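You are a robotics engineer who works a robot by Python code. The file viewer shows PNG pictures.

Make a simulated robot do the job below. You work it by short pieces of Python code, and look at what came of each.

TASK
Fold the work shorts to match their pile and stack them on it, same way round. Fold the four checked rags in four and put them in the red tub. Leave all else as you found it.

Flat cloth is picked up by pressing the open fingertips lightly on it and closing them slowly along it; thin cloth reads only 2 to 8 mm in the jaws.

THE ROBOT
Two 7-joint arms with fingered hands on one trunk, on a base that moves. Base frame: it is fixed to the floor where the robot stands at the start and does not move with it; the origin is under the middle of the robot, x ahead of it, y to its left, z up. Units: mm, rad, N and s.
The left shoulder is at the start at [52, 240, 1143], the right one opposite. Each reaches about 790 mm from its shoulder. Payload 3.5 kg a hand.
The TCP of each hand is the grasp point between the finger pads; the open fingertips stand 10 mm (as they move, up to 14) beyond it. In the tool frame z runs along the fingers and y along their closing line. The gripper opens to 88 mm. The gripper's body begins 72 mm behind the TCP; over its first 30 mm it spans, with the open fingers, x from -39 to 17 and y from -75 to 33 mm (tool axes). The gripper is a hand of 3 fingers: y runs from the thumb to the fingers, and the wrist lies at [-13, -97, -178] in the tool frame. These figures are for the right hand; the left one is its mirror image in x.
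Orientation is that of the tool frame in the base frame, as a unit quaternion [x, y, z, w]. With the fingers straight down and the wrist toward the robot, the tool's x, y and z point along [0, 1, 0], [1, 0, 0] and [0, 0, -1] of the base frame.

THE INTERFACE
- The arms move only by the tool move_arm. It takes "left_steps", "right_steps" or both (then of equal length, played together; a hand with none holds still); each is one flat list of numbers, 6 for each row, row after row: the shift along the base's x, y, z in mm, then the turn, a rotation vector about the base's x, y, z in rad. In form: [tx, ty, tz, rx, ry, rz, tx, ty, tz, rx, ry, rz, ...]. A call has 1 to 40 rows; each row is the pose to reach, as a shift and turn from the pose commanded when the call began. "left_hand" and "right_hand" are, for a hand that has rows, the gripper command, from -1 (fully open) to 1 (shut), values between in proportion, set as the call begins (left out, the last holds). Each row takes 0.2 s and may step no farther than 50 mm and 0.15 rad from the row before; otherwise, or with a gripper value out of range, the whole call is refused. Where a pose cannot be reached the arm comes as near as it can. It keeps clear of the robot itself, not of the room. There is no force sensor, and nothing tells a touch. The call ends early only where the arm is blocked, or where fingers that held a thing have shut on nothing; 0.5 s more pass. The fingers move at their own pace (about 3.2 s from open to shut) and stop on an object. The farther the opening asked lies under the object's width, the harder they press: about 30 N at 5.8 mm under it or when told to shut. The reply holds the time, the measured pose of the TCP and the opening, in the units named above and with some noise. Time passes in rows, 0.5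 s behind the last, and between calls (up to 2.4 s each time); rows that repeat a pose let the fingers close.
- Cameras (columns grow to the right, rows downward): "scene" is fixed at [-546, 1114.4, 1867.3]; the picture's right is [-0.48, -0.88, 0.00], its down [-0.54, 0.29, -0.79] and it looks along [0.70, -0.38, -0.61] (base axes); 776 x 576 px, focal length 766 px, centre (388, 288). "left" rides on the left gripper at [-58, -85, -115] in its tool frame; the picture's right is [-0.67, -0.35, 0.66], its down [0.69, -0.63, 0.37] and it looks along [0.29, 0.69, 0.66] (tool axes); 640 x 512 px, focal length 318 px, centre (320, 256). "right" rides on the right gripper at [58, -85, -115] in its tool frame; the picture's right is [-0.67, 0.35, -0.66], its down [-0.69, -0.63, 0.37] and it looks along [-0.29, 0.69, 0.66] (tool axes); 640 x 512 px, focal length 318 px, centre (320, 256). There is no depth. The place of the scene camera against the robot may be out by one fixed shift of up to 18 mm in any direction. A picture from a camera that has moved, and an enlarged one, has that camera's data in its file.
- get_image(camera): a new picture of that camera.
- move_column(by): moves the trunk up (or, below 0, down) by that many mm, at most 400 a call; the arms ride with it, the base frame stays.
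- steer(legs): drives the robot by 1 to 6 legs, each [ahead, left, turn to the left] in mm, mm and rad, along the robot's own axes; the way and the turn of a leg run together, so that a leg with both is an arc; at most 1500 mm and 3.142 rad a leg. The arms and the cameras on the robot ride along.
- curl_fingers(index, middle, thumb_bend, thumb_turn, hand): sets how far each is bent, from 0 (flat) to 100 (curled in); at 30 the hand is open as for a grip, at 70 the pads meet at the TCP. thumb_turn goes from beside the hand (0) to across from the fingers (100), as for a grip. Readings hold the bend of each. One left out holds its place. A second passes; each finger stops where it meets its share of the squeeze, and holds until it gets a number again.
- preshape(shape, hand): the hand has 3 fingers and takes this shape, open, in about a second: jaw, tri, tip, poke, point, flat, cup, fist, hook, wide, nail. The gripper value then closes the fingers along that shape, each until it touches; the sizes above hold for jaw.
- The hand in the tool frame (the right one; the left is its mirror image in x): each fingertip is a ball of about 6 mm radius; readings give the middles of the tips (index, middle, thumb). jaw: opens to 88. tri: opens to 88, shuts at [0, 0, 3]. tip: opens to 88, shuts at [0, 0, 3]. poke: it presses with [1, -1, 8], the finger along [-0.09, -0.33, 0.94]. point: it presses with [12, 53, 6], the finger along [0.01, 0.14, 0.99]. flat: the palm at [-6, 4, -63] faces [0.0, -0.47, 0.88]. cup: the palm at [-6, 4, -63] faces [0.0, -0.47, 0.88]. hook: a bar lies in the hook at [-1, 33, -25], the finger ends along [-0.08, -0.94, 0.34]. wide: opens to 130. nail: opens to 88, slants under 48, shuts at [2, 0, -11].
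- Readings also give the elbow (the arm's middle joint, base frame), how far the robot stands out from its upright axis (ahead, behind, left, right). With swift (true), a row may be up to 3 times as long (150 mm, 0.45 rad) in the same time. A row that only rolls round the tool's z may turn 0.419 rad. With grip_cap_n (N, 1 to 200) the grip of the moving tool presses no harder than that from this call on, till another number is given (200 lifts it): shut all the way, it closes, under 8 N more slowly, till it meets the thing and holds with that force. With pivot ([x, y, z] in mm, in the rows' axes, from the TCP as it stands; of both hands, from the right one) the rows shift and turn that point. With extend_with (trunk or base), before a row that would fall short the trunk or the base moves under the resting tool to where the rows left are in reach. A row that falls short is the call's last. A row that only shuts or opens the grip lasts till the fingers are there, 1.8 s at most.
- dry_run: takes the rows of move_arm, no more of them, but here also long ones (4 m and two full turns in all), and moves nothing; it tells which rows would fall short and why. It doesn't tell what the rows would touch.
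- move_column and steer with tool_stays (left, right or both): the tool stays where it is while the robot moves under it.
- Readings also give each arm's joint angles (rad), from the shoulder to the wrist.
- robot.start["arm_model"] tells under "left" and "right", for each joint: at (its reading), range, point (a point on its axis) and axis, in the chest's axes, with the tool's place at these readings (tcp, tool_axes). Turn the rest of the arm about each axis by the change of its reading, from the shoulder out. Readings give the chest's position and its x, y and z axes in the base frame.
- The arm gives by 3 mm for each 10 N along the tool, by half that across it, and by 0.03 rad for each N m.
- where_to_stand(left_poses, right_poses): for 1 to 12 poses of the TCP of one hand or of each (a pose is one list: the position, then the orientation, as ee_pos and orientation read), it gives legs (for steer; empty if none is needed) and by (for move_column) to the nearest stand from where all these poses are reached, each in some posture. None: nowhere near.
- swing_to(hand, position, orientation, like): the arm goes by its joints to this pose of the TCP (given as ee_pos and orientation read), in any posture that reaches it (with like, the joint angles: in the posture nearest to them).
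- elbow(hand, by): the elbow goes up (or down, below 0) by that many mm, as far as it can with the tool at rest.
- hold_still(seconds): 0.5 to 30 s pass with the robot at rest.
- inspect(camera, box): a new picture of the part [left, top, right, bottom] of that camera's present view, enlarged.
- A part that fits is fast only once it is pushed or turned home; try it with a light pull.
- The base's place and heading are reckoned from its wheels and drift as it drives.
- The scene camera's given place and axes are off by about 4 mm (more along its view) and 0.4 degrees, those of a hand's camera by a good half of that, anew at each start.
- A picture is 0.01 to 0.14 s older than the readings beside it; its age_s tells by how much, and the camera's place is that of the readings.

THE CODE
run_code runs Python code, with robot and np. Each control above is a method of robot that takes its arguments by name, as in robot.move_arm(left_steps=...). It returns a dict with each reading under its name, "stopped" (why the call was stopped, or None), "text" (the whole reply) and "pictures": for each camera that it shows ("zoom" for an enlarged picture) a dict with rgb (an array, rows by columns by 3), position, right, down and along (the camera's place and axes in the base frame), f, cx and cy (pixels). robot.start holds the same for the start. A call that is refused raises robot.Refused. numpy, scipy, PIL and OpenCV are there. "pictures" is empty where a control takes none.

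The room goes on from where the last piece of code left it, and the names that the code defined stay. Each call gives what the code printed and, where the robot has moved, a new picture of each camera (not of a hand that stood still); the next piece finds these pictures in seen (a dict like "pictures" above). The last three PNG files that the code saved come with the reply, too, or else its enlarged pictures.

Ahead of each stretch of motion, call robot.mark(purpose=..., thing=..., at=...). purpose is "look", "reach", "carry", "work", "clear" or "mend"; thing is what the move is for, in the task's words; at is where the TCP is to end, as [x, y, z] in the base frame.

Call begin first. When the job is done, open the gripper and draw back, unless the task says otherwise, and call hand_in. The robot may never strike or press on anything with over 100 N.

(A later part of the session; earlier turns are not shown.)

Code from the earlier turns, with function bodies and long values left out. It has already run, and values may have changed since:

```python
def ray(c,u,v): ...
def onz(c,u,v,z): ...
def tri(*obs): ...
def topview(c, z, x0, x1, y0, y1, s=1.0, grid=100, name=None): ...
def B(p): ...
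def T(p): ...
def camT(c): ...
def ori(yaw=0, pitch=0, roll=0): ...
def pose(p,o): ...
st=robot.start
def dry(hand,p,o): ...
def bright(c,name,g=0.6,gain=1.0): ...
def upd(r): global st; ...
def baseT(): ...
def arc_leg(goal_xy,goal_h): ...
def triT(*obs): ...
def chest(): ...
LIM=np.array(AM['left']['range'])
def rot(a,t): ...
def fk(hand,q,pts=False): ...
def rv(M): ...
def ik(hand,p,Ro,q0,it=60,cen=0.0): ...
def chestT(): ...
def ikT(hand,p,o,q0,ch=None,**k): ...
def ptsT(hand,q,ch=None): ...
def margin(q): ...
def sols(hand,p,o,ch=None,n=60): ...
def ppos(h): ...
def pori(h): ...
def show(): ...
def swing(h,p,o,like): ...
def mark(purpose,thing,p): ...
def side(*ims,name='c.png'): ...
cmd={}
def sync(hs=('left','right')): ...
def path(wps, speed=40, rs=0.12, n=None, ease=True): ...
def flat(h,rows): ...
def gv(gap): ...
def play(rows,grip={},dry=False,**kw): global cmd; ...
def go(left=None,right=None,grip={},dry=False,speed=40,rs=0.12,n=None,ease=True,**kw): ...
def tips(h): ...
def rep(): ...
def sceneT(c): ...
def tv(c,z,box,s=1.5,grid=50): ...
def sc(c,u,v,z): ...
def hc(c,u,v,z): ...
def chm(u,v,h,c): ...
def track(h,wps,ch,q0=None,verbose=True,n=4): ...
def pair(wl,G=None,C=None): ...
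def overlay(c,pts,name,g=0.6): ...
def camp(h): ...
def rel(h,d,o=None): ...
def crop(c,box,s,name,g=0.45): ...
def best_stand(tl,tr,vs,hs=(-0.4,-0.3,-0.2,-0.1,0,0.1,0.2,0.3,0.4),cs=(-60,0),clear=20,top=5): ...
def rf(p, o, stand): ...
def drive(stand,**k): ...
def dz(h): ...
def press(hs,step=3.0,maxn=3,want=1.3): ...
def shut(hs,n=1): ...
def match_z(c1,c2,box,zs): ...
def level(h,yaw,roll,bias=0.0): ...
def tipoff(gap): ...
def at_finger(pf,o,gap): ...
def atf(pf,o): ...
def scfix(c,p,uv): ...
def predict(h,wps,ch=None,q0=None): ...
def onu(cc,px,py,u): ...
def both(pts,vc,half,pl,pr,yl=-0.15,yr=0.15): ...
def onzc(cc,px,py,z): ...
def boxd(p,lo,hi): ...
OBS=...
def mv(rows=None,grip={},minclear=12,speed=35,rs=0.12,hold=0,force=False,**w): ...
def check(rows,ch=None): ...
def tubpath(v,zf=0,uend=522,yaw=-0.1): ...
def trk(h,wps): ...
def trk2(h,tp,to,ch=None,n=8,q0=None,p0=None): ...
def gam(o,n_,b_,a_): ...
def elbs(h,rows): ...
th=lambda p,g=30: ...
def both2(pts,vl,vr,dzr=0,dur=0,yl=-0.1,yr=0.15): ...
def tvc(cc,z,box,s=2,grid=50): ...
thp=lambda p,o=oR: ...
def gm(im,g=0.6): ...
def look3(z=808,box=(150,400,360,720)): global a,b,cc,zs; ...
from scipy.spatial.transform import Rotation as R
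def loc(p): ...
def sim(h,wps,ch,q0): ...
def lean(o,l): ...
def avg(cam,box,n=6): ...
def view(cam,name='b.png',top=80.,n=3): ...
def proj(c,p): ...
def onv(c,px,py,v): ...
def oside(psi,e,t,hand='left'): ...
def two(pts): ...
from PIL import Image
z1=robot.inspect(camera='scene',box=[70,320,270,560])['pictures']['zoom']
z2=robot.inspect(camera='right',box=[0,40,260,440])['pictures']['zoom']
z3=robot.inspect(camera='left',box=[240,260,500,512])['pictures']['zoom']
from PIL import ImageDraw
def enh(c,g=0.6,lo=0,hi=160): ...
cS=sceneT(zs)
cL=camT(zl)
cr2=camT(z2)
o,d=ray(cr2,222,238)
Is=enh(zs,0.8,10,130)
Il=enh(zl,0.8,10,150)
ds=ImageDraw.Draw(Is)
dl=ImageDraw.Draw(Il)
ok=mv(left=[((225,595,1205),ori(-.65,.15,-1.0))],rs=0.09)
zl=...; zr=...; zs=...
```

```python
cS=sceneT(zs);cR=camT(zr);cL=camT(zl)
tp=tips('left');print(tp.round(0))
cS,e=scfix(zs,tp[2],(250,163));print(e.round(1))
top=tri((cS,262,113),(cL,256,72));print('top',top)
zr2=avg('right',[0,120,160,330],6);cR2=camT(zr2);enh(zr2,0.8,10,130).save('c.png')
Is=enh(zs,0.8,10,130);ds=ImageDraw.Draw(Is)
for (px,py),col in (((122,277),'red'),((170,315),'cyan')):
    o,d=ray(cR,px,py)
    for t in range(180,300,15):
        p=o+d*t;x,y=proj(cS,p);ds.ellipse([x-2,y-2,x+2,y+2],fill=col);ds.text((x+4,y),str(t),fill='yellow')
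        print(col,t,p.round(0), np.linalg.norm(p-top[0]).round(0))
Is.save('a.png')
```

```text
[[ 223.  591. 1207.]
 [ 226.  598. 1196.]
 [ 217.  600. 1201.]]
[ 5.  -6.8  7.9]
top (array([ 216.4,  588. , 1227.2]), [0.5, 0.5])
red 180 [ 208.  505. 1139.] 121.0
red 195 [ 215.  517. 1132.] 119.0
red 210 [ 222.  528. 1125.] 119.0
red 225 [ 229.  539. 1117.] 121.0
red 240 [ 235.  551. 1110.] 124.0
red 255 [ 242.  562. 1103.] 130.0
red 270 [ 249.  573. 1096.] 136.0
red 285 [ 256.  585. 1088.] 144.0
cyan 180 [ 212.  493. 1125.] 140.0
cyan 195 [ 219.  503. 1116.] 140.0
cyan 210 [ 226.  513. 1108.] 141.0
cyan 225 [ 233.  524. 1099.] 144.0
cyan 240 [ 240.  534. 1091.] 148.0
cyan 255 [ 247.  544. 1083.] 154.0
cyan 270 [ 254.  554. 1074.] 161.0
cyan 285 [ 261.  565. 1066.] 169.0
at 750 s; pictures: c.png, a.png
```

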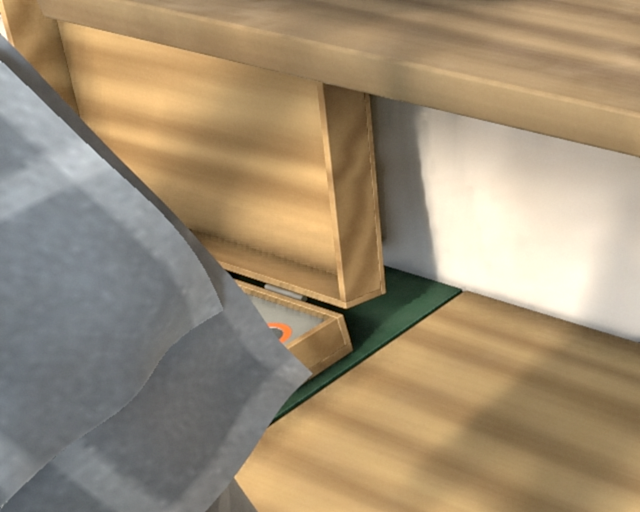

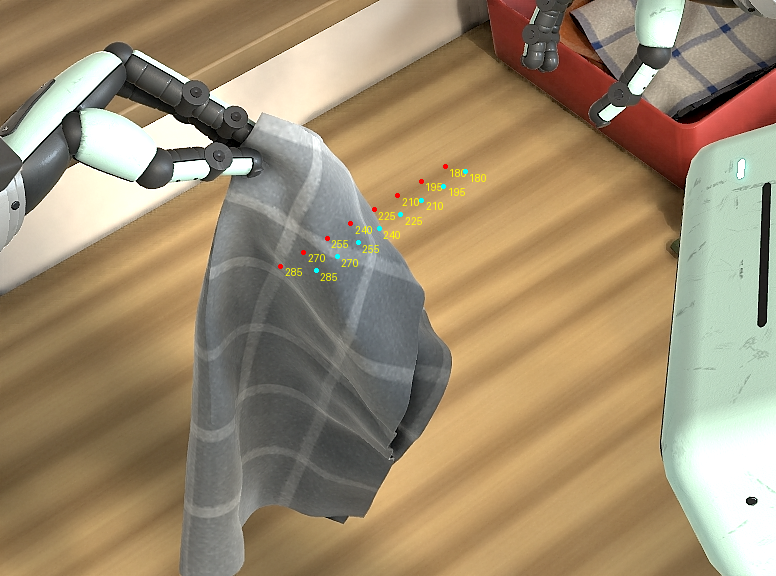

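```python
cRa=cR2
og=oside(1.85,-.1,.1,'right')
mark('reach','grey checked rag corners',(240,552,1105))
ok=mv(right=[((262,472,1108),og)],grip={'right':gv(50)})
rep()
if ok:
    zr=avg('right',[60,100,400,440],5);cR=camT(zr);enh(zr,0.8,10,130).save('c.png')
    print(st['right_elbow'] if 'right_elbow' in st else [k for k in st])
```

```text
left cmd z 1205.0 dev [ 0.5 -0.1  0.3] gap 0.0 [71.0, 72.0, 65.0, 100.0] tips z [1208.  1196.3 1202.1] rot [-1. -1.  1.]
right cmd z 1108.0 dev [ 0.4 -0.8  0.3] gap 49.8 [47.0, 47.0, 48.0, 100.0] tips z [1116.  1102.1 1104.8] rot [ 3.  3. -5.]
[161.0, 462.0, 1049.0]
at 752 s; pictures: scene, right, c.png
```

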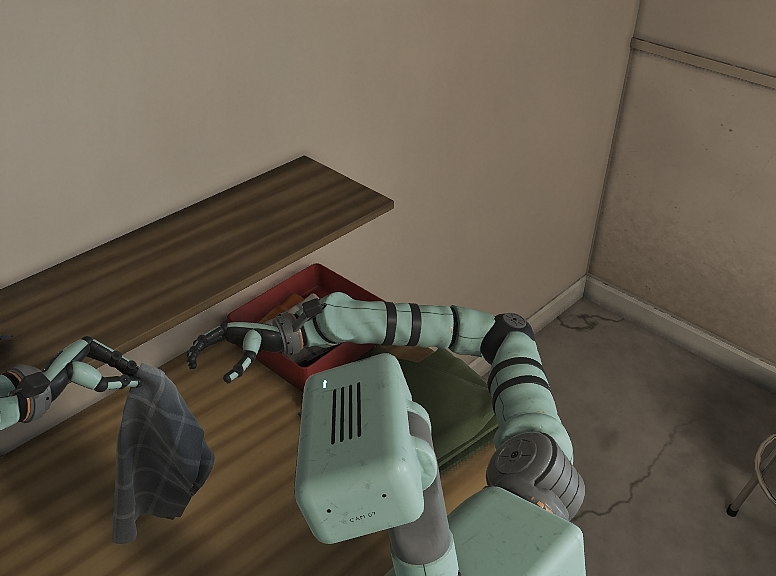

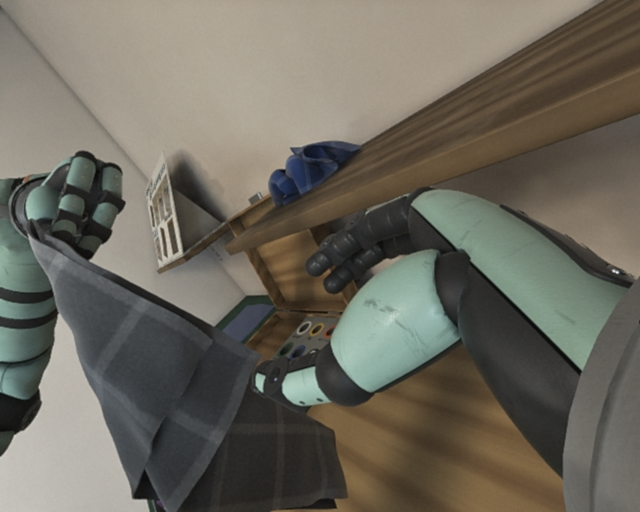

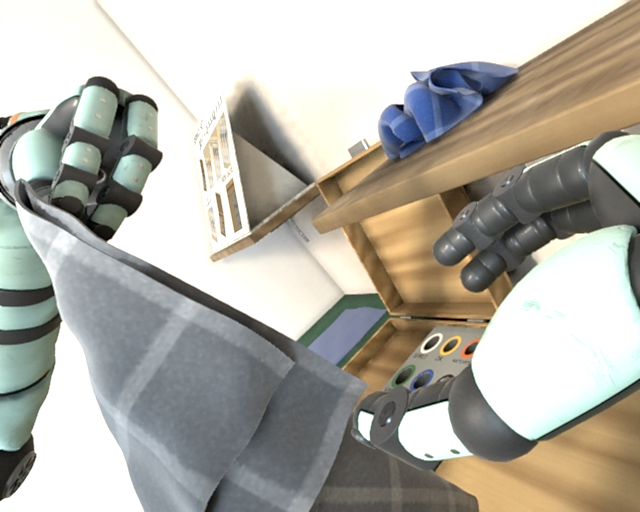

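```python
A_=tri((cRa,220,310),(cR,295,362));B_=tri((cRa,311,375),(cR,367,386));print(A_,B_)
S1=tri((cRa,85,140),(cR,192,303));print('stripe top',S1)
Is=enh(zr,0.8,10,130)
zrb=avg('right',[100,280,290,512],5);cRb=camT(zrb);enh(zrb,0.8,10,110).save('b.png')
print(np.linalg.norm(A_[0]-S1[0]), np.linalg.norm(A_[0]-top[0]), np.linalg.norm(B_[0]-top[0]))
```

```text
(array([ 236.5,  553. , 1108. ]), [0.3, 0.3]) (array([ 251.4,  549.7, 1077.3]), [0.1, 0.1])
stripe top (array([ 225.1,  556.8, 1154.6]), [1.0, 1.0])
48.12442207445188 125.84772544627101 158.62502955082473
at 752 s; pictures: b.png
```

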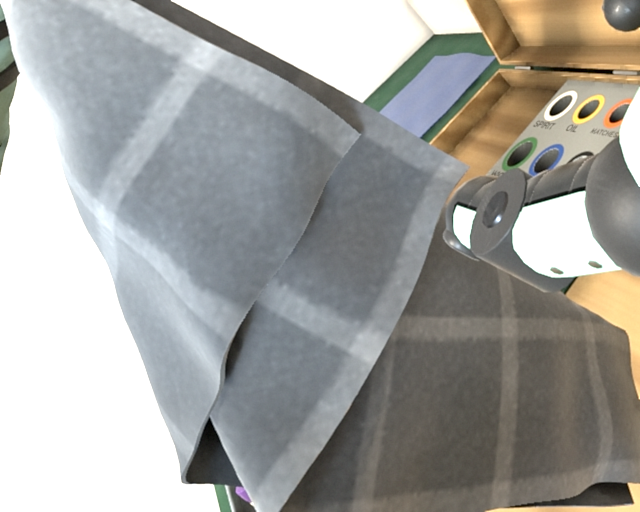

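```python
S2=tri((cRa,45,462),(cRb,255,300));print(S2,np.linalg.norm(S2[0]-A_[0]))
e1=(S1[0]-A_[0]);e1/=np.linalg.norm(e1);e2=S2[0]-A_[0];e2/=np.linalg.norm(e2);n_=np.cross(e1,e2);n_/=np.linalg.norm(n_)
print(e1.round(2),e2.round(2),n_.round(2),e1@e2, 'psi of side edge',np.arctan2(e2[1],e2[0]))
print('far offset',(B_[0]-A_[0])@e1,(B_[0]-A_[0])@e2,(B_[0]-A_[0])@n_)
G=A_[0]+20*e1+20*e2;print(G)
for psi in (2.1,2.3,2.5,2.7):
  for e in (-.1,.2):
    o=oside(psi,e,0,'right');rows=path(dict(right=[(G-45*o.apply([0,0,1]),o),(G,o)]))
    w,qe=check(rows);r=robot.dry_run(right_steps=flat('right',rows['right']))
    print(psi,e,w,qe['right'][0].round(2),qe['right'][1],r['text'].split('fingertips')[0][:160])
for yw in (-.9,-1.1,-1.3):
    rows=path(dict(left=[((225,595,1205),ori(yw,.15,-1.0))]));w,qe=check(rows);r=robot.dry_run(left_steps=flat('left',rows['left']))
    print(yw,w,qe['left'][0].round(2),qe['left'][1],r['text'].split('fingertips')[0][:160])
```

```text
(array([ 190.1,  551.8, 1096.3]), [0.3, 0.3]) 47.86742107112103
[-0.24  0.08  0.97] [-0.97 -0.03 -0.24] [ 0.   -1.    0.08] -0.009038058920053481 psi of side edge -3.1157363482305325
far offset -33.51770121009543 -6.8566468102040945 0.8306063620427424
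[ 212.38  554.08 1122.48]
2.1 -0.1 [(51, 'right', 'knuckle', 'shelf', 0)] [ 1.48  1.01 -0.92  1.81  2.58 -0.53  0.79] [  67.  115. 1065.] every row is in reach
right 
2.1 0.2 [(49, 'right', 'knuckle', 'shelf', 0)] [ 1.25  0.88 -0.75  1.83  2.7  -0.43  0.65] [ 63. 127. 997.] every row is in reach
right 
2.3 -0.1 [(37, 'right', 'wrist', 'shelf', 3)] [ 1.45  0.87 -0.82  1.61  2.78 -0.89  0.73] [  84.  145. 1044.] every row is in reach
right 
2.3 0.2 [(38, 'right', 'back', 'shelf', 3)] [ 1.24  0.74 -0.65  1.64  2.79 -0.82  0.74] [ 75. 159. 978.] every row is in reach
right 
2.5 -0.1 [(-7, 'right', 'wrist', 'shelf', 5)] [ 1.41  0.65 -0.6   1.39  2.78 -1.33  0.87] [ 100.  196. 1011.] every row is in reach
right 
2.5 0.2 [(5, 'right', 'wrist', 'shelf', 6)] [ 1.24  0.53 -0.46  1.42  2.78 -1.27  0.95] [ 86. 213. 955.] every row is in reach
right 
2.7 -0.1 [(-42, 'right', 'wrist', 'shelf', 7)] [ 1.42  0.38 -0.31  1.14  2.77 -1.86  1.1 ] [109. 268. 993.] every row is in reach
right 
2.7 0.2 [(-20, 'right', 'wrist', 'shelf', 7)] [ 1.29  0.29 -0.21  1.19  2.78 -1.76  1.19] [ 94. 280. 949.] every row is in reach
right 
-0.9 [(126, 'left', 'wrist', 'shelf', 3)] [ 1.64  0.95 -0.6   1.32  2.86 -1.61  0.79] [  83.  906. 1110.] every row is in reach
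left 
-1.1 [(105, 'left', 'fore2', 'shelf', 4)] [ 1.64  0.66 -0.26  1.1   2.86 -2.13  1.03] [ 113.  837. 1085.] every row is in reach
left 
-1.3 [(92, 'left', 'fore2', 'shelf', 6)] [ 1.74  0.52 -0.12  0.83  2.86 -2.65  1.27] [ 121.  791. 1105.] left hand would fall short: row 6, 7 (row 6: joint 5 at its end (1 is at the shoulder); short by 0.0 mm and 0.087 rad; another posture of the arm reaches the la
at 752 s; pictures: scene
```

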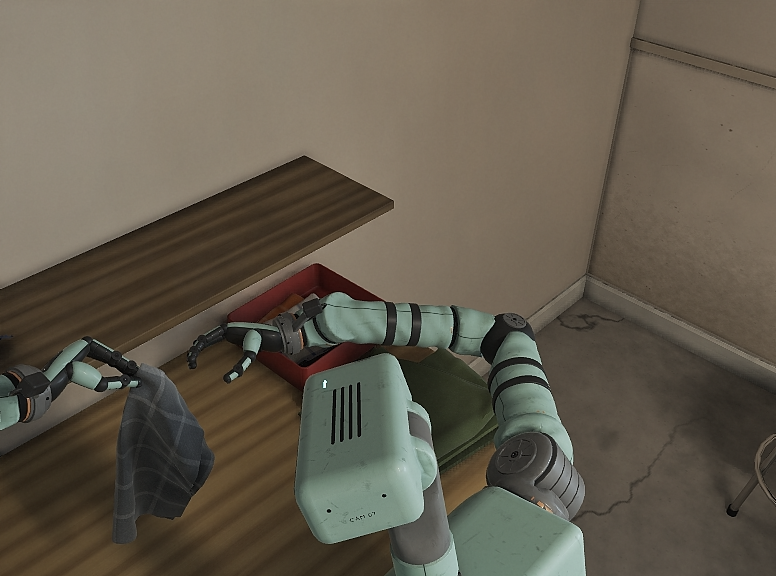

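```python
pl0=ppos('left').copy();pl1=np.array([205,595,1205.]);Rz=R.from_rotvec([0,0,-.42])
f_=lambda p:pl1+Rz.apply(p-pl0)
Gp=f_(G);Ap=f_(A_[0]);e1p,e2p=Rz.apply(e1),Rz.apply(e2);print(Gp,Ap,e2p)
og=oside(2.4,.05,0,'right')
pre=Gp-70*np.array([e2p[0],e2p[1],0])/np.linalg.norm(e2p[:2])+[0,-4,-3];print(pre)
mark('reach','grey checked rag corners',Gp)
ok=mv(left=[(pl1,ori(-1.07,.15,-1.0))],right=[(pre,og)],rs=0.09)
rep()
if ok:
    zr=avg('right',[40,140,380,480],5);cR=camT(zr);I=enh(zr,0.8,10,130);d=ImageDraw.Draw(I)
    for p,col in ((Ap,'red'),(f_(B_[0]),'cyan'),(Gp,'yellow'),(f_(S1[0]),'red'),(f_(S2[0]),'red')):
        x,y=proj(cR,p);d.ellipse([x-3,y-3,x+3,y+3],fill=col)
    I.save('c.png')
    zs=avg('scene',[110,320,290,540],4);enh(zs,0.8,10,130).save('a.png')
```

```text
[ 176.35  563.04 1122.18] [ 197.93  552.21 1107.7 ] [-0.9   0.37 -0.24]
[ 240.98  532.15 1119.18]
[(120, 'left', 'fore2', 'shelf', 7), (14, 'right', 'wrist', 'shelf', 7)] every row is in reach
left  {'left': (array([ 1.59,  0.75, -0.32,  1.26,  2.86, -1.96,  0.99]), array([ 104.,  865., 1080.])), 'right': (array([ 1.34,  0.7 , -0.61,  1.37,  2.86, -1.22,  0.8 ]), array([ 91., 179., 999.]))}
left cmd z 1205.0 dev [0.5 0.1 0.3] gap 0.0 [71.0, 72.0, 66.0, 100.0] tips z [1208.  1196.1 1202.1] rot [-2.  4.  0.]
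right cmd z 1119.2 dev [-0.1 -0.2 -0.2] gap 49.8 [47.0, 47.0, 48.0, 100.0] tips z [1124.3 1110.  1119. ] rot [-3.  3. -2.]
at 756 s; pictures: scene, right, left, c.png, a.png
```

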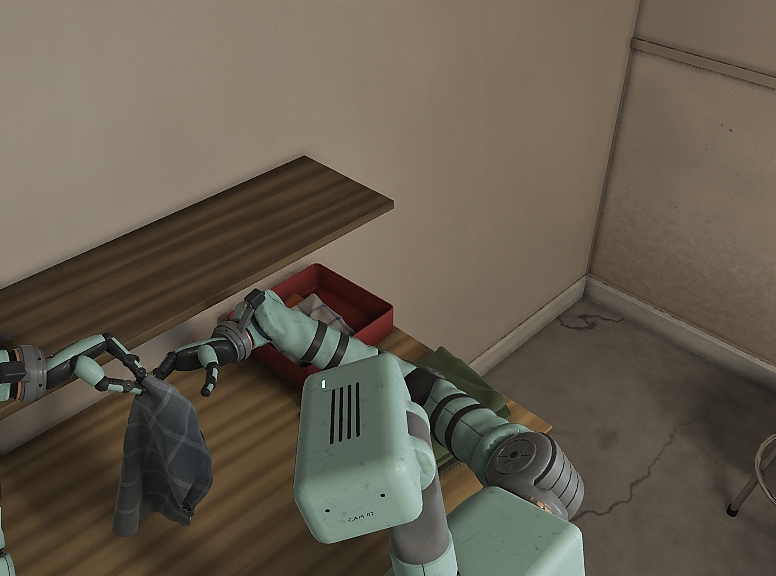

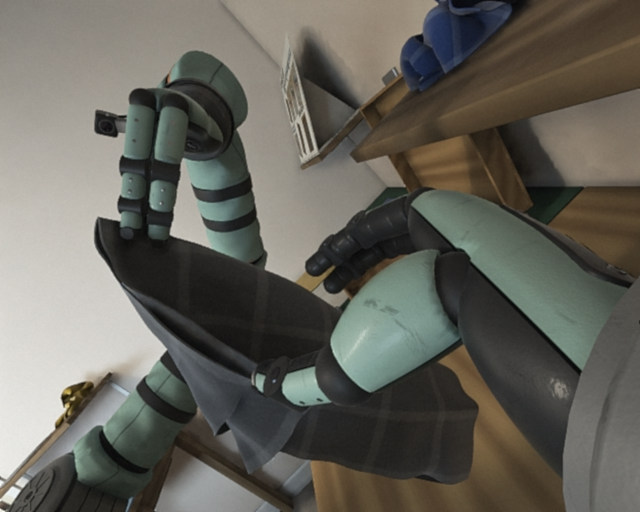

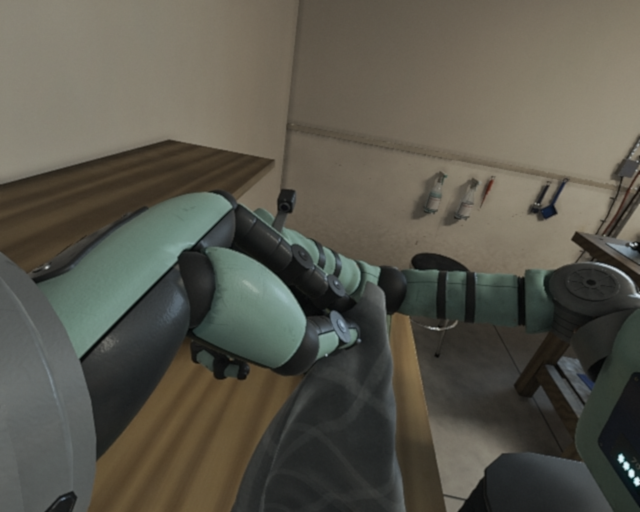

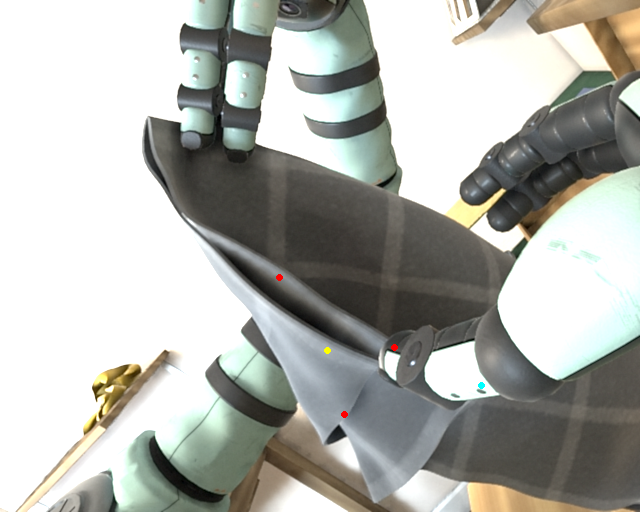

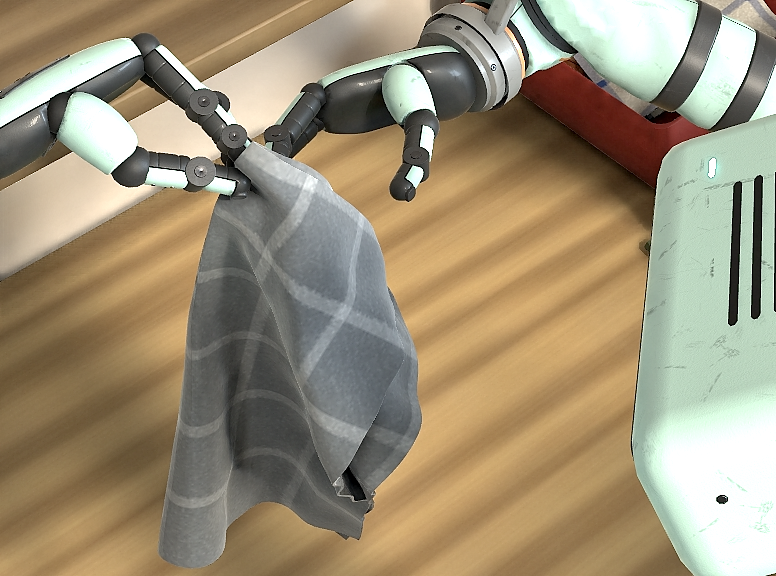

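```python
tp=tips('right');cS,e=scfix(zs,tp[2],(402,189));print(e.round(1))
print('A',tri((cS,387,288),(cR,378,366)),'S1',tri((cS,366,218),(cR,265,297)),'S2',tri((cS,405,352),(cR,335,428)))
zr3=avg('right',[140,300,320,480],6);cR3=camT(zr3);enh(zr3,0.8,10,110).save('b.png')
for nm,(px,py) in dict(A=(378,366),S1=(265,297)).items():
    o,d=ray(cR,px,py);print(nm,[(t,(o+d*t).round(0),np.round(proj(cS,o+d*t))) for t in (150,160,170,180)])
```

```text
[ 3.6 -8.6  7.3]
A (array([ 183.9,  550.6, 1104.5]), [5.5, 5.5]) S1 (array([ 183.7,  550.3, 1153.5]), [1.9, 1.9]) S2 (array([ 147.8,  564.2, 1095.2]), [3.8, 3.8])
A [(150, array([ 206.,  517., 1121.]), array([403., 204.])), (160, array([ 202.,  525., 1118.]), array([395., 221.])), (170, array([ 198.,  534., 1115.]), array([387., 238.])), (180, array([ 194.,  542., 1111.]), array([378., 255.]))]
S1 [(150, array([ 200.,  523., 1157.]), array([390., 165.])), (160, array([ 196.,  531., 1157.]), array([381., 180.])), (170, array([ 191.,  540., 1156.]), array([371., 195.])), (180, array([ 186.,  549., 1155.]), array([362., 210.]))]
at 756 s; pictures: b.png
```

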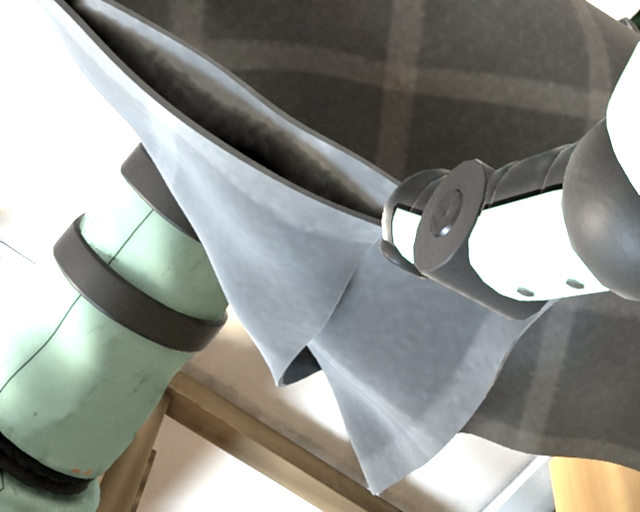

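```python
Gq=np.array([172,558,1125.])
mark('reach','grey checked rag corners',Gq)
ok=mv(right=[(Gq,og)],speed=22,minclear=10)
if ok:
    zr=avg('right',[150,200,400,450],3);enh(zr,0.8,10,110).save('b.png')
    shut(['right']);rep();print(np.array(st['right_fingertips']))
    zr=avg('right',[150,200,400,450],3);enh(zr,0.8,10,110).save('c.png')
    zs=avg('scene',[110,320,290,540],4);enh(zs,0.8,10,130).save('a.png')
```

```text
[(23, 'right', 'wrist', 'shelf', 0)] every row is in reach
right  {'right': (array([ 1.2 ,  0.63, -0.46,  1.71,  2.52, -1.08,  1.05]), array([ 76., 181., 955.]))}
left cmd z 1205.0 dev [ 0.4  0.4 -0.2] gap 0.0 [71.0, 72.0, 66.0, 100.0] tips z [1207.5 1195.6 1201.6] rot [-2.  4.  0.]
right cmd z 1125.0 dev [ 0.2  0.1 -0.2] gap 0.0 [70.0, 71.0, 70.0, 100.0] tips z [1130.3 1115.4 1125.3] rot [-4.  5. -4.]
[[ 5.4  2.7  3.4]
 [-9.6  1.6  4.6]
 [ 0.3 -9.6  2.8]]
at 763 s; pictures: scene, right, b.png, c.png, a.png
```

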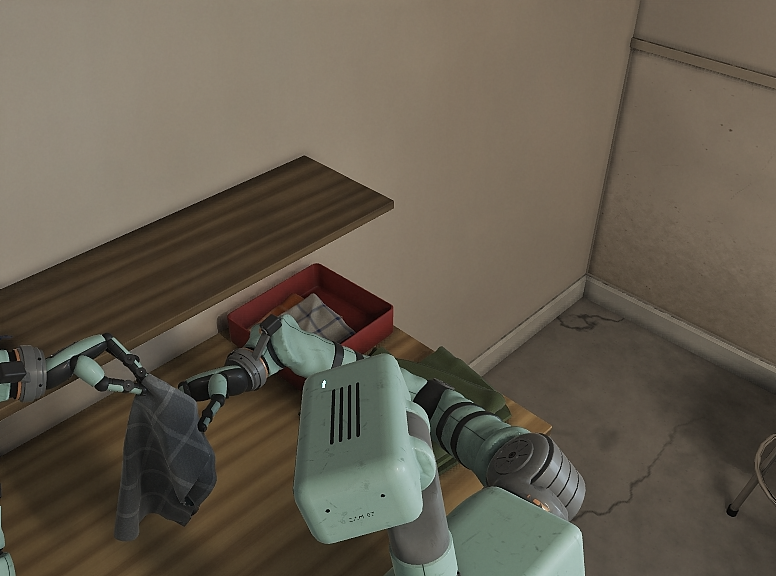

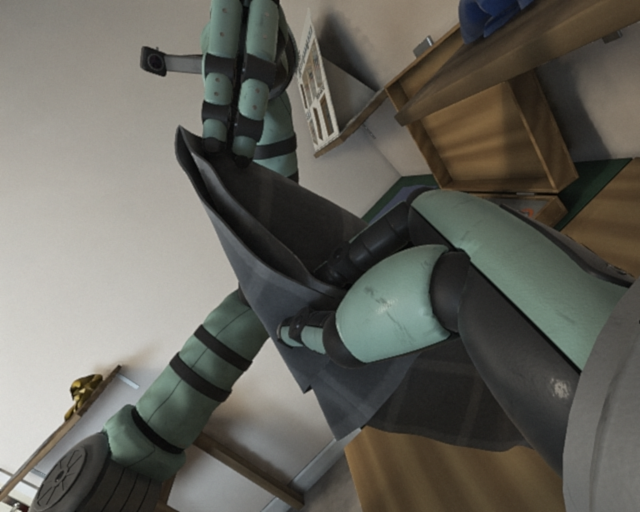

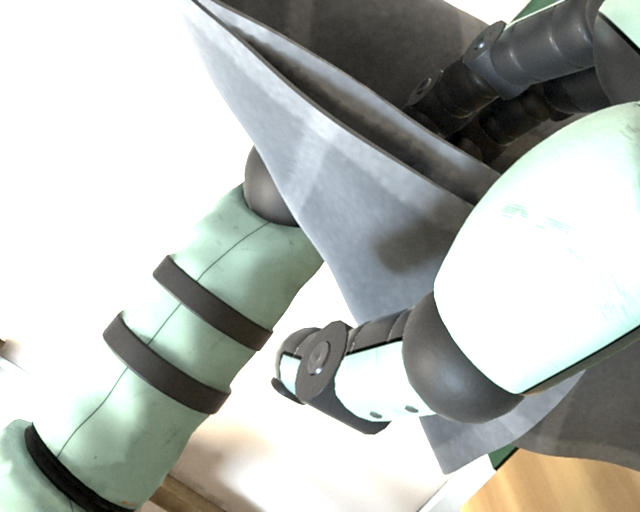

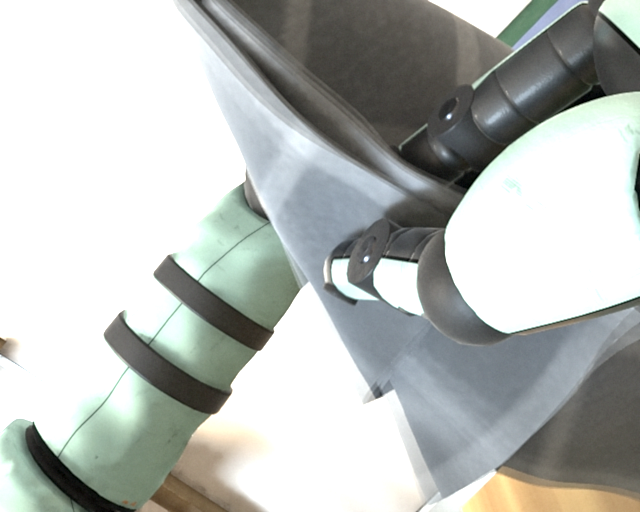

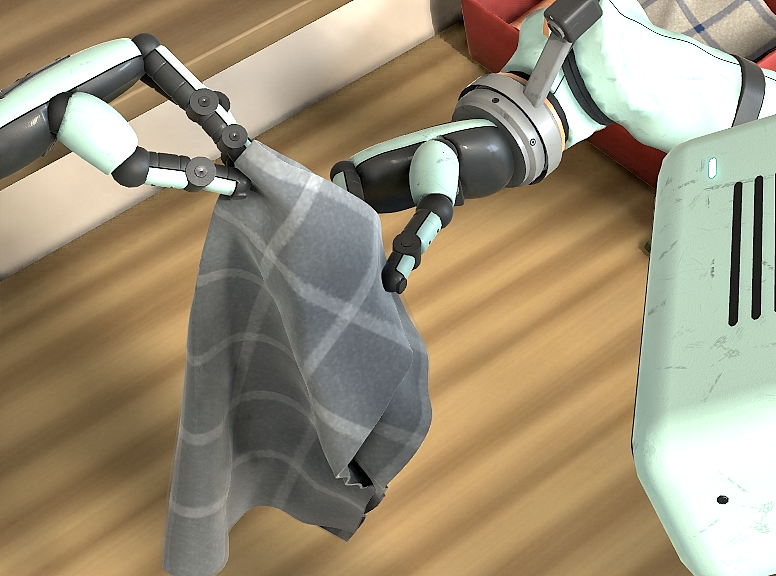

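```python
mark('work','grey checked rag',(200,500,1128))
L=[((205,597,1180),ori(-.6,.15,-1.05)),((200,600,1125),ori(-.1,.15,-1.1))]
Rr=[((193,527,1122),oside(1.8,-.45,0,'right')),((200,502,1128),ori(.05,.15,.4))]
rows=path(dict(left=L,right=Rr),30,.11)
print([round(np.linalg.norm(a[0]-b[0])) for a,b in zip(rows['left'],rows['right'])])
print(check(rows))
ok=mv(rows);rep();print(T(np.array(st['right_elbow'])) ,T(np.array(st['left_elbow'])))
if ok:
    robot.hold_still(seconds=0.5)
    zs=avg('scene',[110,340,300,576],4);enh(zs,0.8,10,130).save('a.png')
    a=robot.get_image(camera='left')['pictures']['left'];b=robot.get_image(camera='right')['pictures']['right']
    side(enh(a,.8,10,150),enh(b,.8,10,150),name='b.png')
```

```text
[94, 94, 94, 93, 93, 92, 92, 92, 92, 91, 91, 91, 92, 94, 96, 98]
([(61, 'left', 'elbow', 'bottles', 15), (29, 'right', 'elbow', 'pile', 0)], {'left': (array([ 1.06,  1.04, -0.19,  2.22,  1.64, -1.17,  1.78]), array([ 16., 976., 998.])), 'right': (array([ 1.97,  1.06, -0.98,  2.09,  1.81, -1.66,  2.11]), array([  61.,  141., 1190.]))})
[(61, 'left', 'elbow', 'bottles', 15), (29, 'right', 'elbow', 'pile', 0)] every row is in reach
left  {'left': (array([ 1.06,  1.04, -0.19,  2.22,  1.64, -1.17,  1.78]), array([ 16., 976., 998.])), 'right': (array([ 1.97,  1.06, -0.98,  2.09,  1.81, -1.66,  2.11]), array([  61.,  141., 1190.]))}
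left cmd z 1125.0 dev [-0.4 -0.8 -0.5] gap 0.0 [71.0, 72.0, 67.0, 100.0] tips z [1127.7 1115.1 1122.1] rot [-2.  3. -4.]
right cmd z 1128.0 dev [-0.1  0.5 -0.3] gap 0.0 [70.0, 71.0, 70.0, 100.0] tips z [1127.1 1120.9 1123.9] rot [ 5.  1. -4.]
[  56.99  140.63 1191.  ] [  15.07  976.41 1000.  ]
at 768 s; pictures: scene, right, left, a.png, b.png
```

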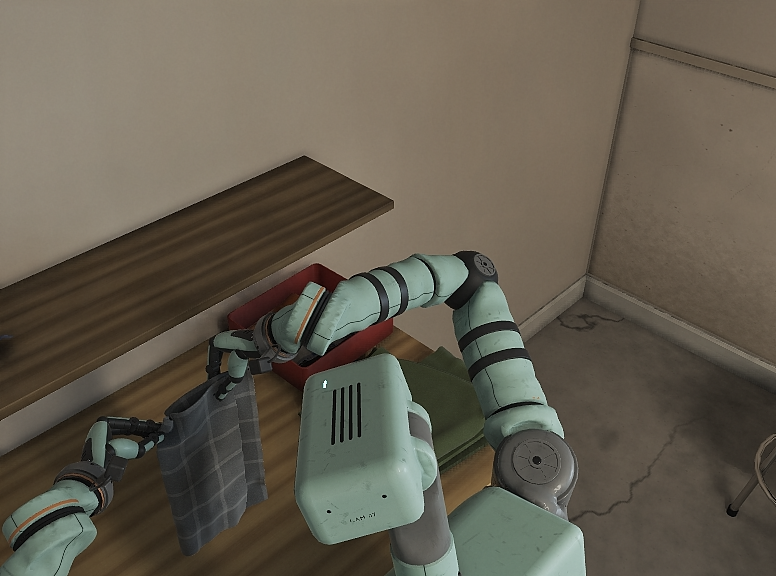

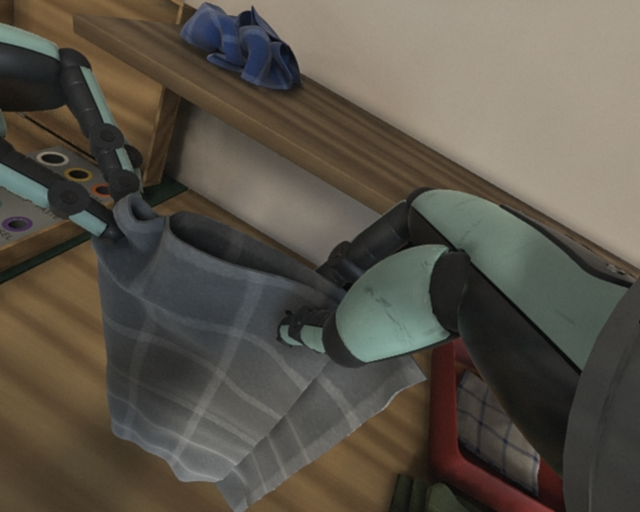

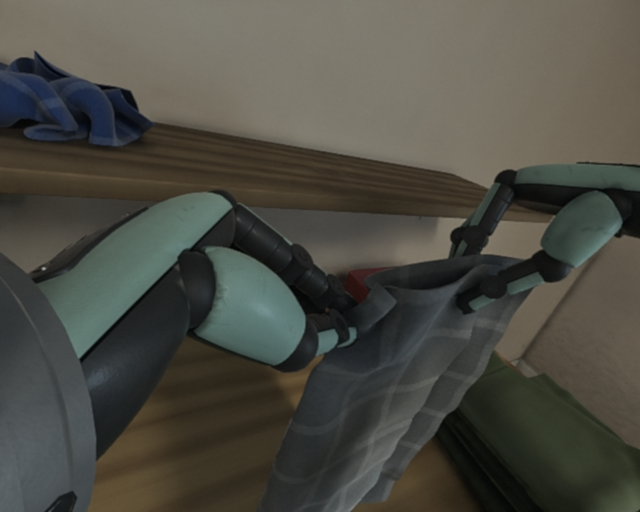

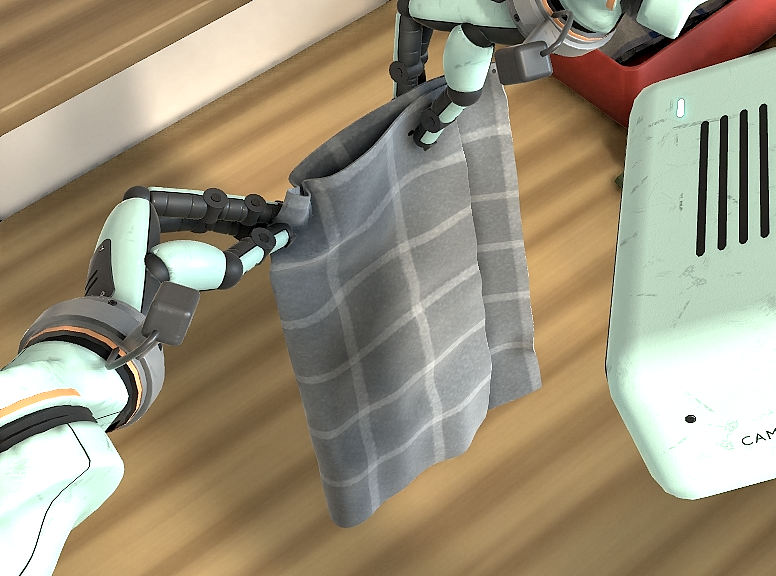

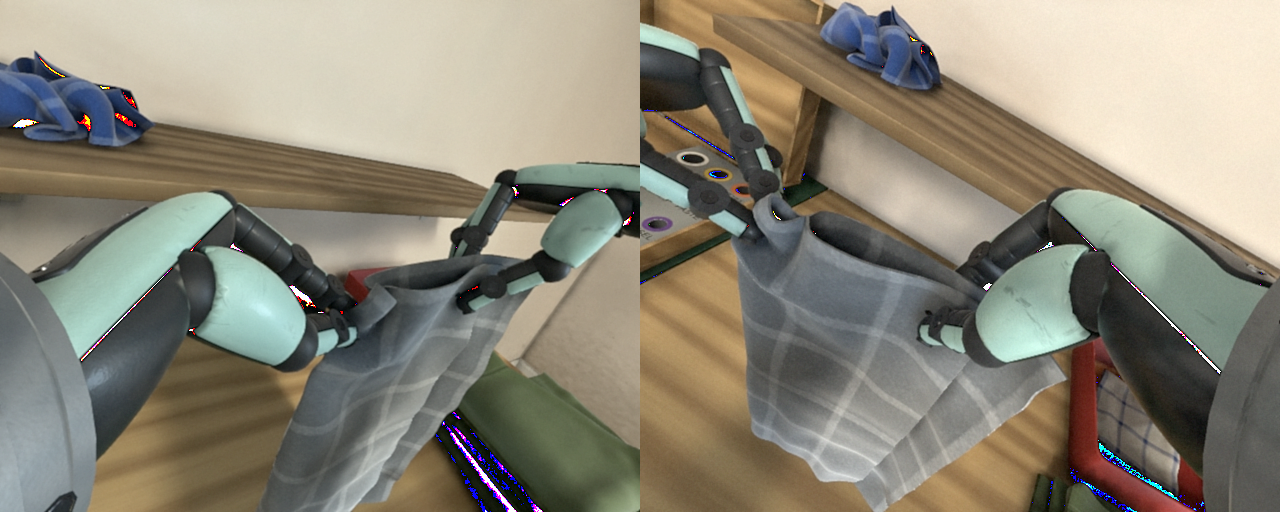

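```python
def enh(c,g=0.6,lo=0,hi=160):
    return Image.fromarray((255*np.clip((c['rgb'].astype(float)-lo)/(hi-lo),0,1)**g).astype('u1'))
tp=tips('right');cS,e=scfix(zs,tp[2],(424,138));print(e.round(1))
cb=camT(b);ca=camT(a)
print('far bot corner',tri((cS,541,385),(cb,243,511),(ca,387,499)))
print('near bot corner',tri((cS,489,408),(cb,216,482)))
print('fold bot',tri((cS,338,524),(cb,113,434)))
print('far top corner',tri((cS,495,63),(cb,425,378)))
print(OBS)
def lay(pts,vl,vr,rl,rr=.35,yl=-.1,yr=.05):
    return dict(left=[([u,vl,z],ori(yl,p,r if rl is None else rl)) for u,z,p,r in pts],right=[([u,vr,z+3],ori(yr,p,rr)) for u,z,p,r in pts])
pts=[(205,1080,.15,-1.2),(230,1050,.1,-1.2),(295,993,0,-1.2),(368,920,0,-1.15),(402,900,0,-1.1),(432,866,0,-1.05),(398,883,.2,-1.05),(348,874,.3,-1.05),(297,857,.3,-1.05),(262,842,.3,-1.05),(240,832,.3,-1.05)]
for vl in (600,560,530):
  for yl in (-.1,.15):
    rows=path(lay(pts,vl,vl-102,None,yl=yl));print(vl,yl,len(rows['left']),check(rows))
```

```text
[ 3.7 -7.   6.7]
far bot corner (array([185.3, 458.5, 868.8]), [1.0, 1.8, 1.8])
near bot corner (array([195.7, 493.1, 866.7]), [0.4, 0.4])
fold bot (array([189.9, 605. , 862.1]), [5.7, 5.7])
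far top corner (array([ 115.7,  496.9, 1224.7]), [2.6, 2.6])
{'table': ([-20, -20, 760], [640, 1800, 802]), 'pile': ([30, -20, 800], [340, 320, 858]), 'tub': ([350, 0, 800], [610, 255, 862]), 'shelf': ([375, -15, 1100], [640, 856, 1121]), 'bottles': ([25, 870, 800], [175, 1230, 872]), 'case': ([205, 865, 800], [560, 1250, 855]), 'lid': ([535, 865, 800], [640, 1250, 1160]), 'wall': ([635, -500, 0], [700, 2000, 2500])}
600 -0.1 16 ([(-52, 'left', 'elbow', 'bottles', 11), (17, 'right', 'wrist', 'shelf', 8)], {'left': (array([ 0.43,  0.57, -0.3 ,  1.91,  1.38, -0.68,  0.62]), array([-104.,  909.,  817.])), 'right': (array([ 1.16,  0.82, -1.13,  2.13,  0.64, -1.43,  2.07]), array([ 51., 136., 958.]))})
600 0.15 17 ([(-41, 'left', 'elbow', 'bottles', 12), (17, 'right', 'wrist', 'shelf', 9)], {'left': (array([ 0.38,  0.59, -0.4 ,  2.05,  0.61, -0.6 ,  1.32]), array([-120.,  912.,  814.])), 'right': (array([ 1.16,  0.82, -1.13,  2.13,  0.64, -1.43,  2.07]), array([ 51., 136., 958.]))})
560 -0.1 17 ([(-56, 'left', 'elbow', 'bottles', 12), (19, 'right', 'wrist', 'shelf', 9)], {'left': (array([ 0.5 ,  0.55, -0.41,  1.91,  1.17, -0.62,  0.79]), array([-86., 897., 817.])), 'right': (array([ 1.06,  0.94, -1.05,  2.18,  0.63, -1.34,  1.97]), array([ 25., 102., 958.]))})
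560 0.15 17 ([(-51, 'left', 'elbow', 'bottles', 12), (17, 'right', 'wrist', 'shelf', 9)], {'left': (array([ 0.45,  0.54, -0.51,  2.04,  0.41, -0.64,  1.52]), array([-100.,  895.,  811.])), 'right': (array([ 1.07,  0.94, -1.05,  2.18,  0.63, -1.34,  1.97]), array([ 26., 102., 958.]))})
530 -0.1 17 ([(-46, 'left', 'elbow', 'bottles', 13), (17, 'right', 'wrist', 'shelf', 9)], {'left': (array([ 0.55,  0.52, -0.49,  1.9 ,  1.01, -0.59,  0.93]), array([-72., 884., 817.])), 'right': (array([ 0.99,  1.02, -0.98,  2.21,  0.63, -1.26,  1.9 ]), array([  5.,  78., 962.]))})
530 0.15 17 ([(-50, 'left', 'elbow', 'bottles', 12), (17, 'right', 'wrist', 'shelf', 9)], {'left': (array([ 0.51,  0.51, -0.59,  2.01,  0.28, -0.68,  1.65]), array([-84., 880., 810.])), 'right': (array([ 0.99,  1.02, -0.98,  2.21,  0.63, -1.26,  1.9 ]), array([  5.,  78., 962.]))})
at 768 s; pictures: none, as the robot has not moved
```

```python
print(st['left_joint angles'],chestT())
```

```text
[1.066, 1.033, -0.195, 2.218, 1.634, -1.169, 1.791] (array([-240.94,  525.83, 1073.9 ]), array([[ 0.97,  0.  ,  0.24],
       [-0.  ,  1.  ,  0.  ],
       [-0.24, -0.  ,  0.97]]))
at 768 s; pictures: none, as the robot has not moved
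```

```python
def raise_q(h,q,p,o,by):
    q=np.array(q,float);z0=ptsT(h,q)[3][2]
    for k in range(400):
        t,Rr,P,A=fk(h,q,True);J=np.r_[np.cross(A,t-P).T/300,A.T];n=np.linalg.svd(J)[2][-1]
        if ptsT(h,q+0.01*n)[3][2]<ptsT(h,q)[3][2]:n=-n
        if by<0:n=-n
        q2,e,a=ikT(h,p,o,np.clip(q+0.02*n,LIM[:,0],LIM[:,1]),None,it=10)
        if e>1 or a>.01:break
        q=q2
        if abs(ptsT(h,q)[3][2]-z0)>=abs(by):break
    return q
def chk2(rows,q0):
    sv={h:st[h+'_joint angles'] for h in q0}
    for h in q0:st[h+'_joint angles']=list(q0[h])
    try:
        out=check(rows);E={h:elbs(h,rows[h]) for h in rows}
        mg={}
        for h in rows:
            q=np.array(st[h+'_joint angles']);m=9;em=0
            for p,o in rows[h]:
                q,e,a=ikT(h,p,o,q,None,it=20);m=min(m,margin(q));em=max(em,e+100*a)
            mg[h]=(round(m,2),round(em,1))
    finally:
        for h in sv:st[h+'_joint angles']=sv[h]
    return out[0],{h:(E[h][:,2].min(),E[h][-1]) for h in E},mg
for by in (100,200,280):
    q=raise_q('left',st['left_joint angles'],*cmd['left'],by);print(by,q.round(2),ptsT('left',q)[3].round())
    for rl in (None,-.85):
        rows=path(lay(pts,570,468,rl));print('  ',rl,chk2(rows,{'left':q}))
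for rl in (-.85,-.7,-.55):
    rows=path(lay(pts,570,468,rl));print('  ',rl,chk2(rows,{}))
```

```text
100 [ 1.3   1.42 -0.63  2.23  1.58 -0.66  1.75] [ -23. 1016. 1101.]
   None ([(-25, 'left', 'fore', 'bottles', 16), (20, 'right', 'wrist', 'shelf', 9)], {'left': (np.float64(870.0), array([-57., 949., 870.])), 'right': (np.float64(958.0), array([ 32., 110., 958.]))}, {'left': (0.27, np.float64(0.1)), 'right': (0.33, np.float64(0.1))})
   -0.85 ([(-14, 'left', 'elbow', 'bottles', 14), (17, 'right', 'wrist', 'shelf', 9)], {'left': (np.float64(884.0), array([-43., 952., 884.])), 'right': (np.float64(958.0), array([ 32., 110., 958.]))}, {'left': (0.27, np.float64(0.1)), 'right': (0.34, np.float64(0.2))})
200 [ 2.1   1.59 -1.61  2.25  1.4  -0.23  1.83] [ -55. 1008. 1200.]
   None ([(-24, 'left', 'fore', 'bottles', 16), (20, 'right', 'wrist', 'shelf', 9)], {'left': (np.float64(907.0), array([-35., 966., 907.])), 'right': (np.float64(958.0), array([ 32., 110., 958.]))}, {'left': (0.25, np.float64(0.1)), 'right': (0.33, np.float64(0.1))})
   -0.85 ([(45, 'left', 'palm', 'table', 16), (17, 'right', 'wrist', 'shelf', 9)], {'left': (np.float64(1028.0), array([  81.,  904., 1125.])), 'right': (np.float64(958.0), array([ 32., 110., 958.]))}, {'left': (0.25, np.float64(0.1)), 'right': (0.34, np.float64(0.2))})
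280 [ 2.58  1.53 -2.18  2.24  0.19 -0.04  3.  ] [ -68.  989. 1247.]
   None ([(-12, 'left', 'fore', 'bottles', 16), (20, 'right', 'wrist', 'shelf', 9)], {'left': (np.float64(938.0), array([-16., 974., 938.])), 'right': (np.float64(958.0), array([ 32., 110., 958.]))}, {'left': (0.0, np.float64(0.1)), 'right': (0.33, np.float64(0.1))})
   -0.85 ([(37, 'left', 'fore', 'bottles', 16), (17, 'right', 'wrist', 'shelf', 9)], {'left': (np.float64(1005.0), array([  22.,  971., 1005.])), 'right': (np.float64(958.0), array([ 32., 110., 958.]))}, {'left': (0.0, np.float64(0.1)), 'right': (0.34, np.float64(0.2))})
   -0.85 ([(-42, 'left', 'elbow', 'bottles', 13), (17, 'right', 'wrist', 'shelf', 9)], {'left': (np.float64(833.0), array([-73., 913., 833.])), 'right': (np.float64(958.0), array([ 32., 110., 958.]))}, {'left': (0.28, np.float64(0.2)), 'right': (0.34, np.float64(0.2))})
   -0.7 ([(-41, 'left', 'elbow', 'bottles', 15), (20, 'right', 'wrist', 'shelf', 11)], {'left': (np.float64(850.0), array([-53., 921., 850.])), 'right': (np.float64(958.0), array([ 32., 110., 958.]))}, {'left': (0.29, np.float64(0.1)), 'right': (0.33, np.float64(0.1))})
   -0.55 ([(-35, 'left', 'elbow', 'bottles', 17), (19, 'right', 'wrist', 'shelf', 12)], {'left': (np.float64(871.0), array([-28., 925., 871.])), 'right': (np.float64(958.0), array([ 32., 110., 958.]))}, {'left': (0.3, np.float64(0.1)), 'right': (0.33, np.float64(0.1))})
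at 768 s; pictures: none, as the robot has not moved
```

```python
def mkpts(du,r0,r1):
    P=[(205,1080,.15),(230,1050,.1),(295,993,0),(368,920,0),(402,900,0),(432,866,0),(398,883,.2),(348,874,.3),(297,857,.3),(262,842,.3),(240,830,.3)]
    return [(u+du,z,p,r0+(r1-r0)*min(1,i/4)) for i,(u,z,p) in enumerate(P)]
for by in (120,160,200):
    q=raise_q('left',st['left_joint angles'],*cmd['left'],by)
    for r1 in (-1.0,-.9,-.8):
      for yl in (-.1,.1):
        rows=path(lay(mkpts(-35,-1.1,r1),525,423,None,yl=yl));w,E,mg=chk2(rows,{'left':q});print(by,r1,yl,w,E['left'],mg['left'])
```

```text
120 -1.0 -0.1 [(-28, 'left', 'elbow', 'bottles', 14), (43, 'right', 'wrist', 'shelf', 10)] (np.float64(850.0), array([-59., 927., 850.])) (0.15, np.float64(0.1))
120 -1.0 0.1 [(-32, 'left', 'elbow', 'bottles', 14), (43, 'right', 'wrist', 'shelf', 10)] (np.float64(855.0), array([-51., 927., 855.])) (0.05, np.float64(0.1))
120 -0.9 -0.1 [(-25, 'left', 'elbow', 'bottles', 15), (43, 'right', 'wrist', 'shelf', 10)] (np.float64(873.0), array([-37., 936., 873.])) (0.15, np.float64(0.1))
120 -0.9 0.1 [(-26, 'left', 'elbow', 'bottles', 15), (43, 'right', 'wrist', 'shelf', 10)] (np.float64(879.0), array([-24., 931., 879.])) (0.05, np.float64(0.1))
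120 -0.8 -0.1 [(-20, 'left', 'elbow', 'bottles', 16), (43, 'right', 'wrist', 'shelf', 10)] (np.float64(897.0), array([-14., 940., 897.])) (0.15, np.float64(0.1))
120 -0.8 0.1 [(-27, 'left', 'elbow', 'bottles', 17), (43, 'right', 'wrist', 'shelf', 10)] (np.float64(902.0), array([  2., 928., 902.])) (0.05, np.float64(0.1))
160 -1.0 -0.1 [(-27, 'left', 'elbow', 'bottles', 14), (43, 'right', 'wrist', 'shelf', 10)] (np.float64(851.0), array([-59., 927., 851.])) (0.14, np.float64(0.1))
160 -1.0 0.1 [(-24, 'left', 'elbow', 'bottles', 15), (43, 'right', 'wrist', 'shelf', 10)] (np.float64(879.0), array([-31., 937., 879.])) (0.04, np.float64(0.1))
160 -0.9 -0.1 [(39, 'left', 'palm', 'table', 17), (43, 'right', 'wrist', 'shelf', 10)] (np.float64(1046.0), array([ 105.,  844., 1136.])) (0.14, np.float64(0.1))
160 -0.9 0.1 [(-21, 'left', 'elbow', 'bottles', 17), (43, 'right', 'wrist', 'shelf', 10)] (np.float64(905.0), array([ -4., 937., 905.])) (0.04, np.float64(0.1))
160 -0.8 -0.1 [(-14, 'left', 'elbow', 'bottles', 17), (43, 'right', 'wrist', 'shelf', 10)] (np.float64(915.0), array([ -2., 944., 915.])) (0.14, np.float64(0.1))
160 -0.8 0.1 [(-4, 'left', 'elbow', 'bottles', 17), (43, 'right', 'wrist', 'shelf', 10)] (np.float64(933.0), array([ 23., 931., 933.])) (0.04, np.float64(0.0))
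200 -1.0 -0.1 [(-15, 'left', 'elbow', 'bottles', 15), (43, 'right', 'wrist', 'shelf', 10)] (np.float64(884.0), array([-34., 945., 884.])) (0.13, np.float64(0.1))
200 -1.0 0.1 [(-14, 'left', 'elbow', 'bottles', 17), (43, 'right', 'wrist', 'shelf', 10)] (np.float64(915.0), array([ -3., 945., 915.])) (0.04, np.float64(0.1))
200 -0.9 -0.1 [(-16, 'left', 'elbow', 'bottles', 16), (43, 'right', 'wrist', 'shelf', 10)] (np.float64(899.0), array([-19., 946., 899.])) (0.13, np.float64(0.1))
200 -0.9 0.1 [(2, 'left', 'elbow', 'bottles', 17), (43, 'right', 'wrist', 'shelf', 10)] (np.float64(939.0), array([ 20., 939., 939.])) (0.04, np.float64(0.1))
200 -0.8 -0.1 [(-10, 'left', 'elbow', 'bottles', 17), (43, 'right', 'wrist', 'shelf', 10)] (np.float64(922.0), array([  2., 946., 922.])) (0.13, np.float64(0.1))
200 -0.8 0.1 [(29, 'left', 'elbow', 'bottles', 17), (43, 'right', 'wrist', 'shelf', 10)] (np.float64(966.0), array([ 43., 929., 966.])) (0.04, np.float64(0.1))
at 768 s; pictures: none, as the robot has not moved
```

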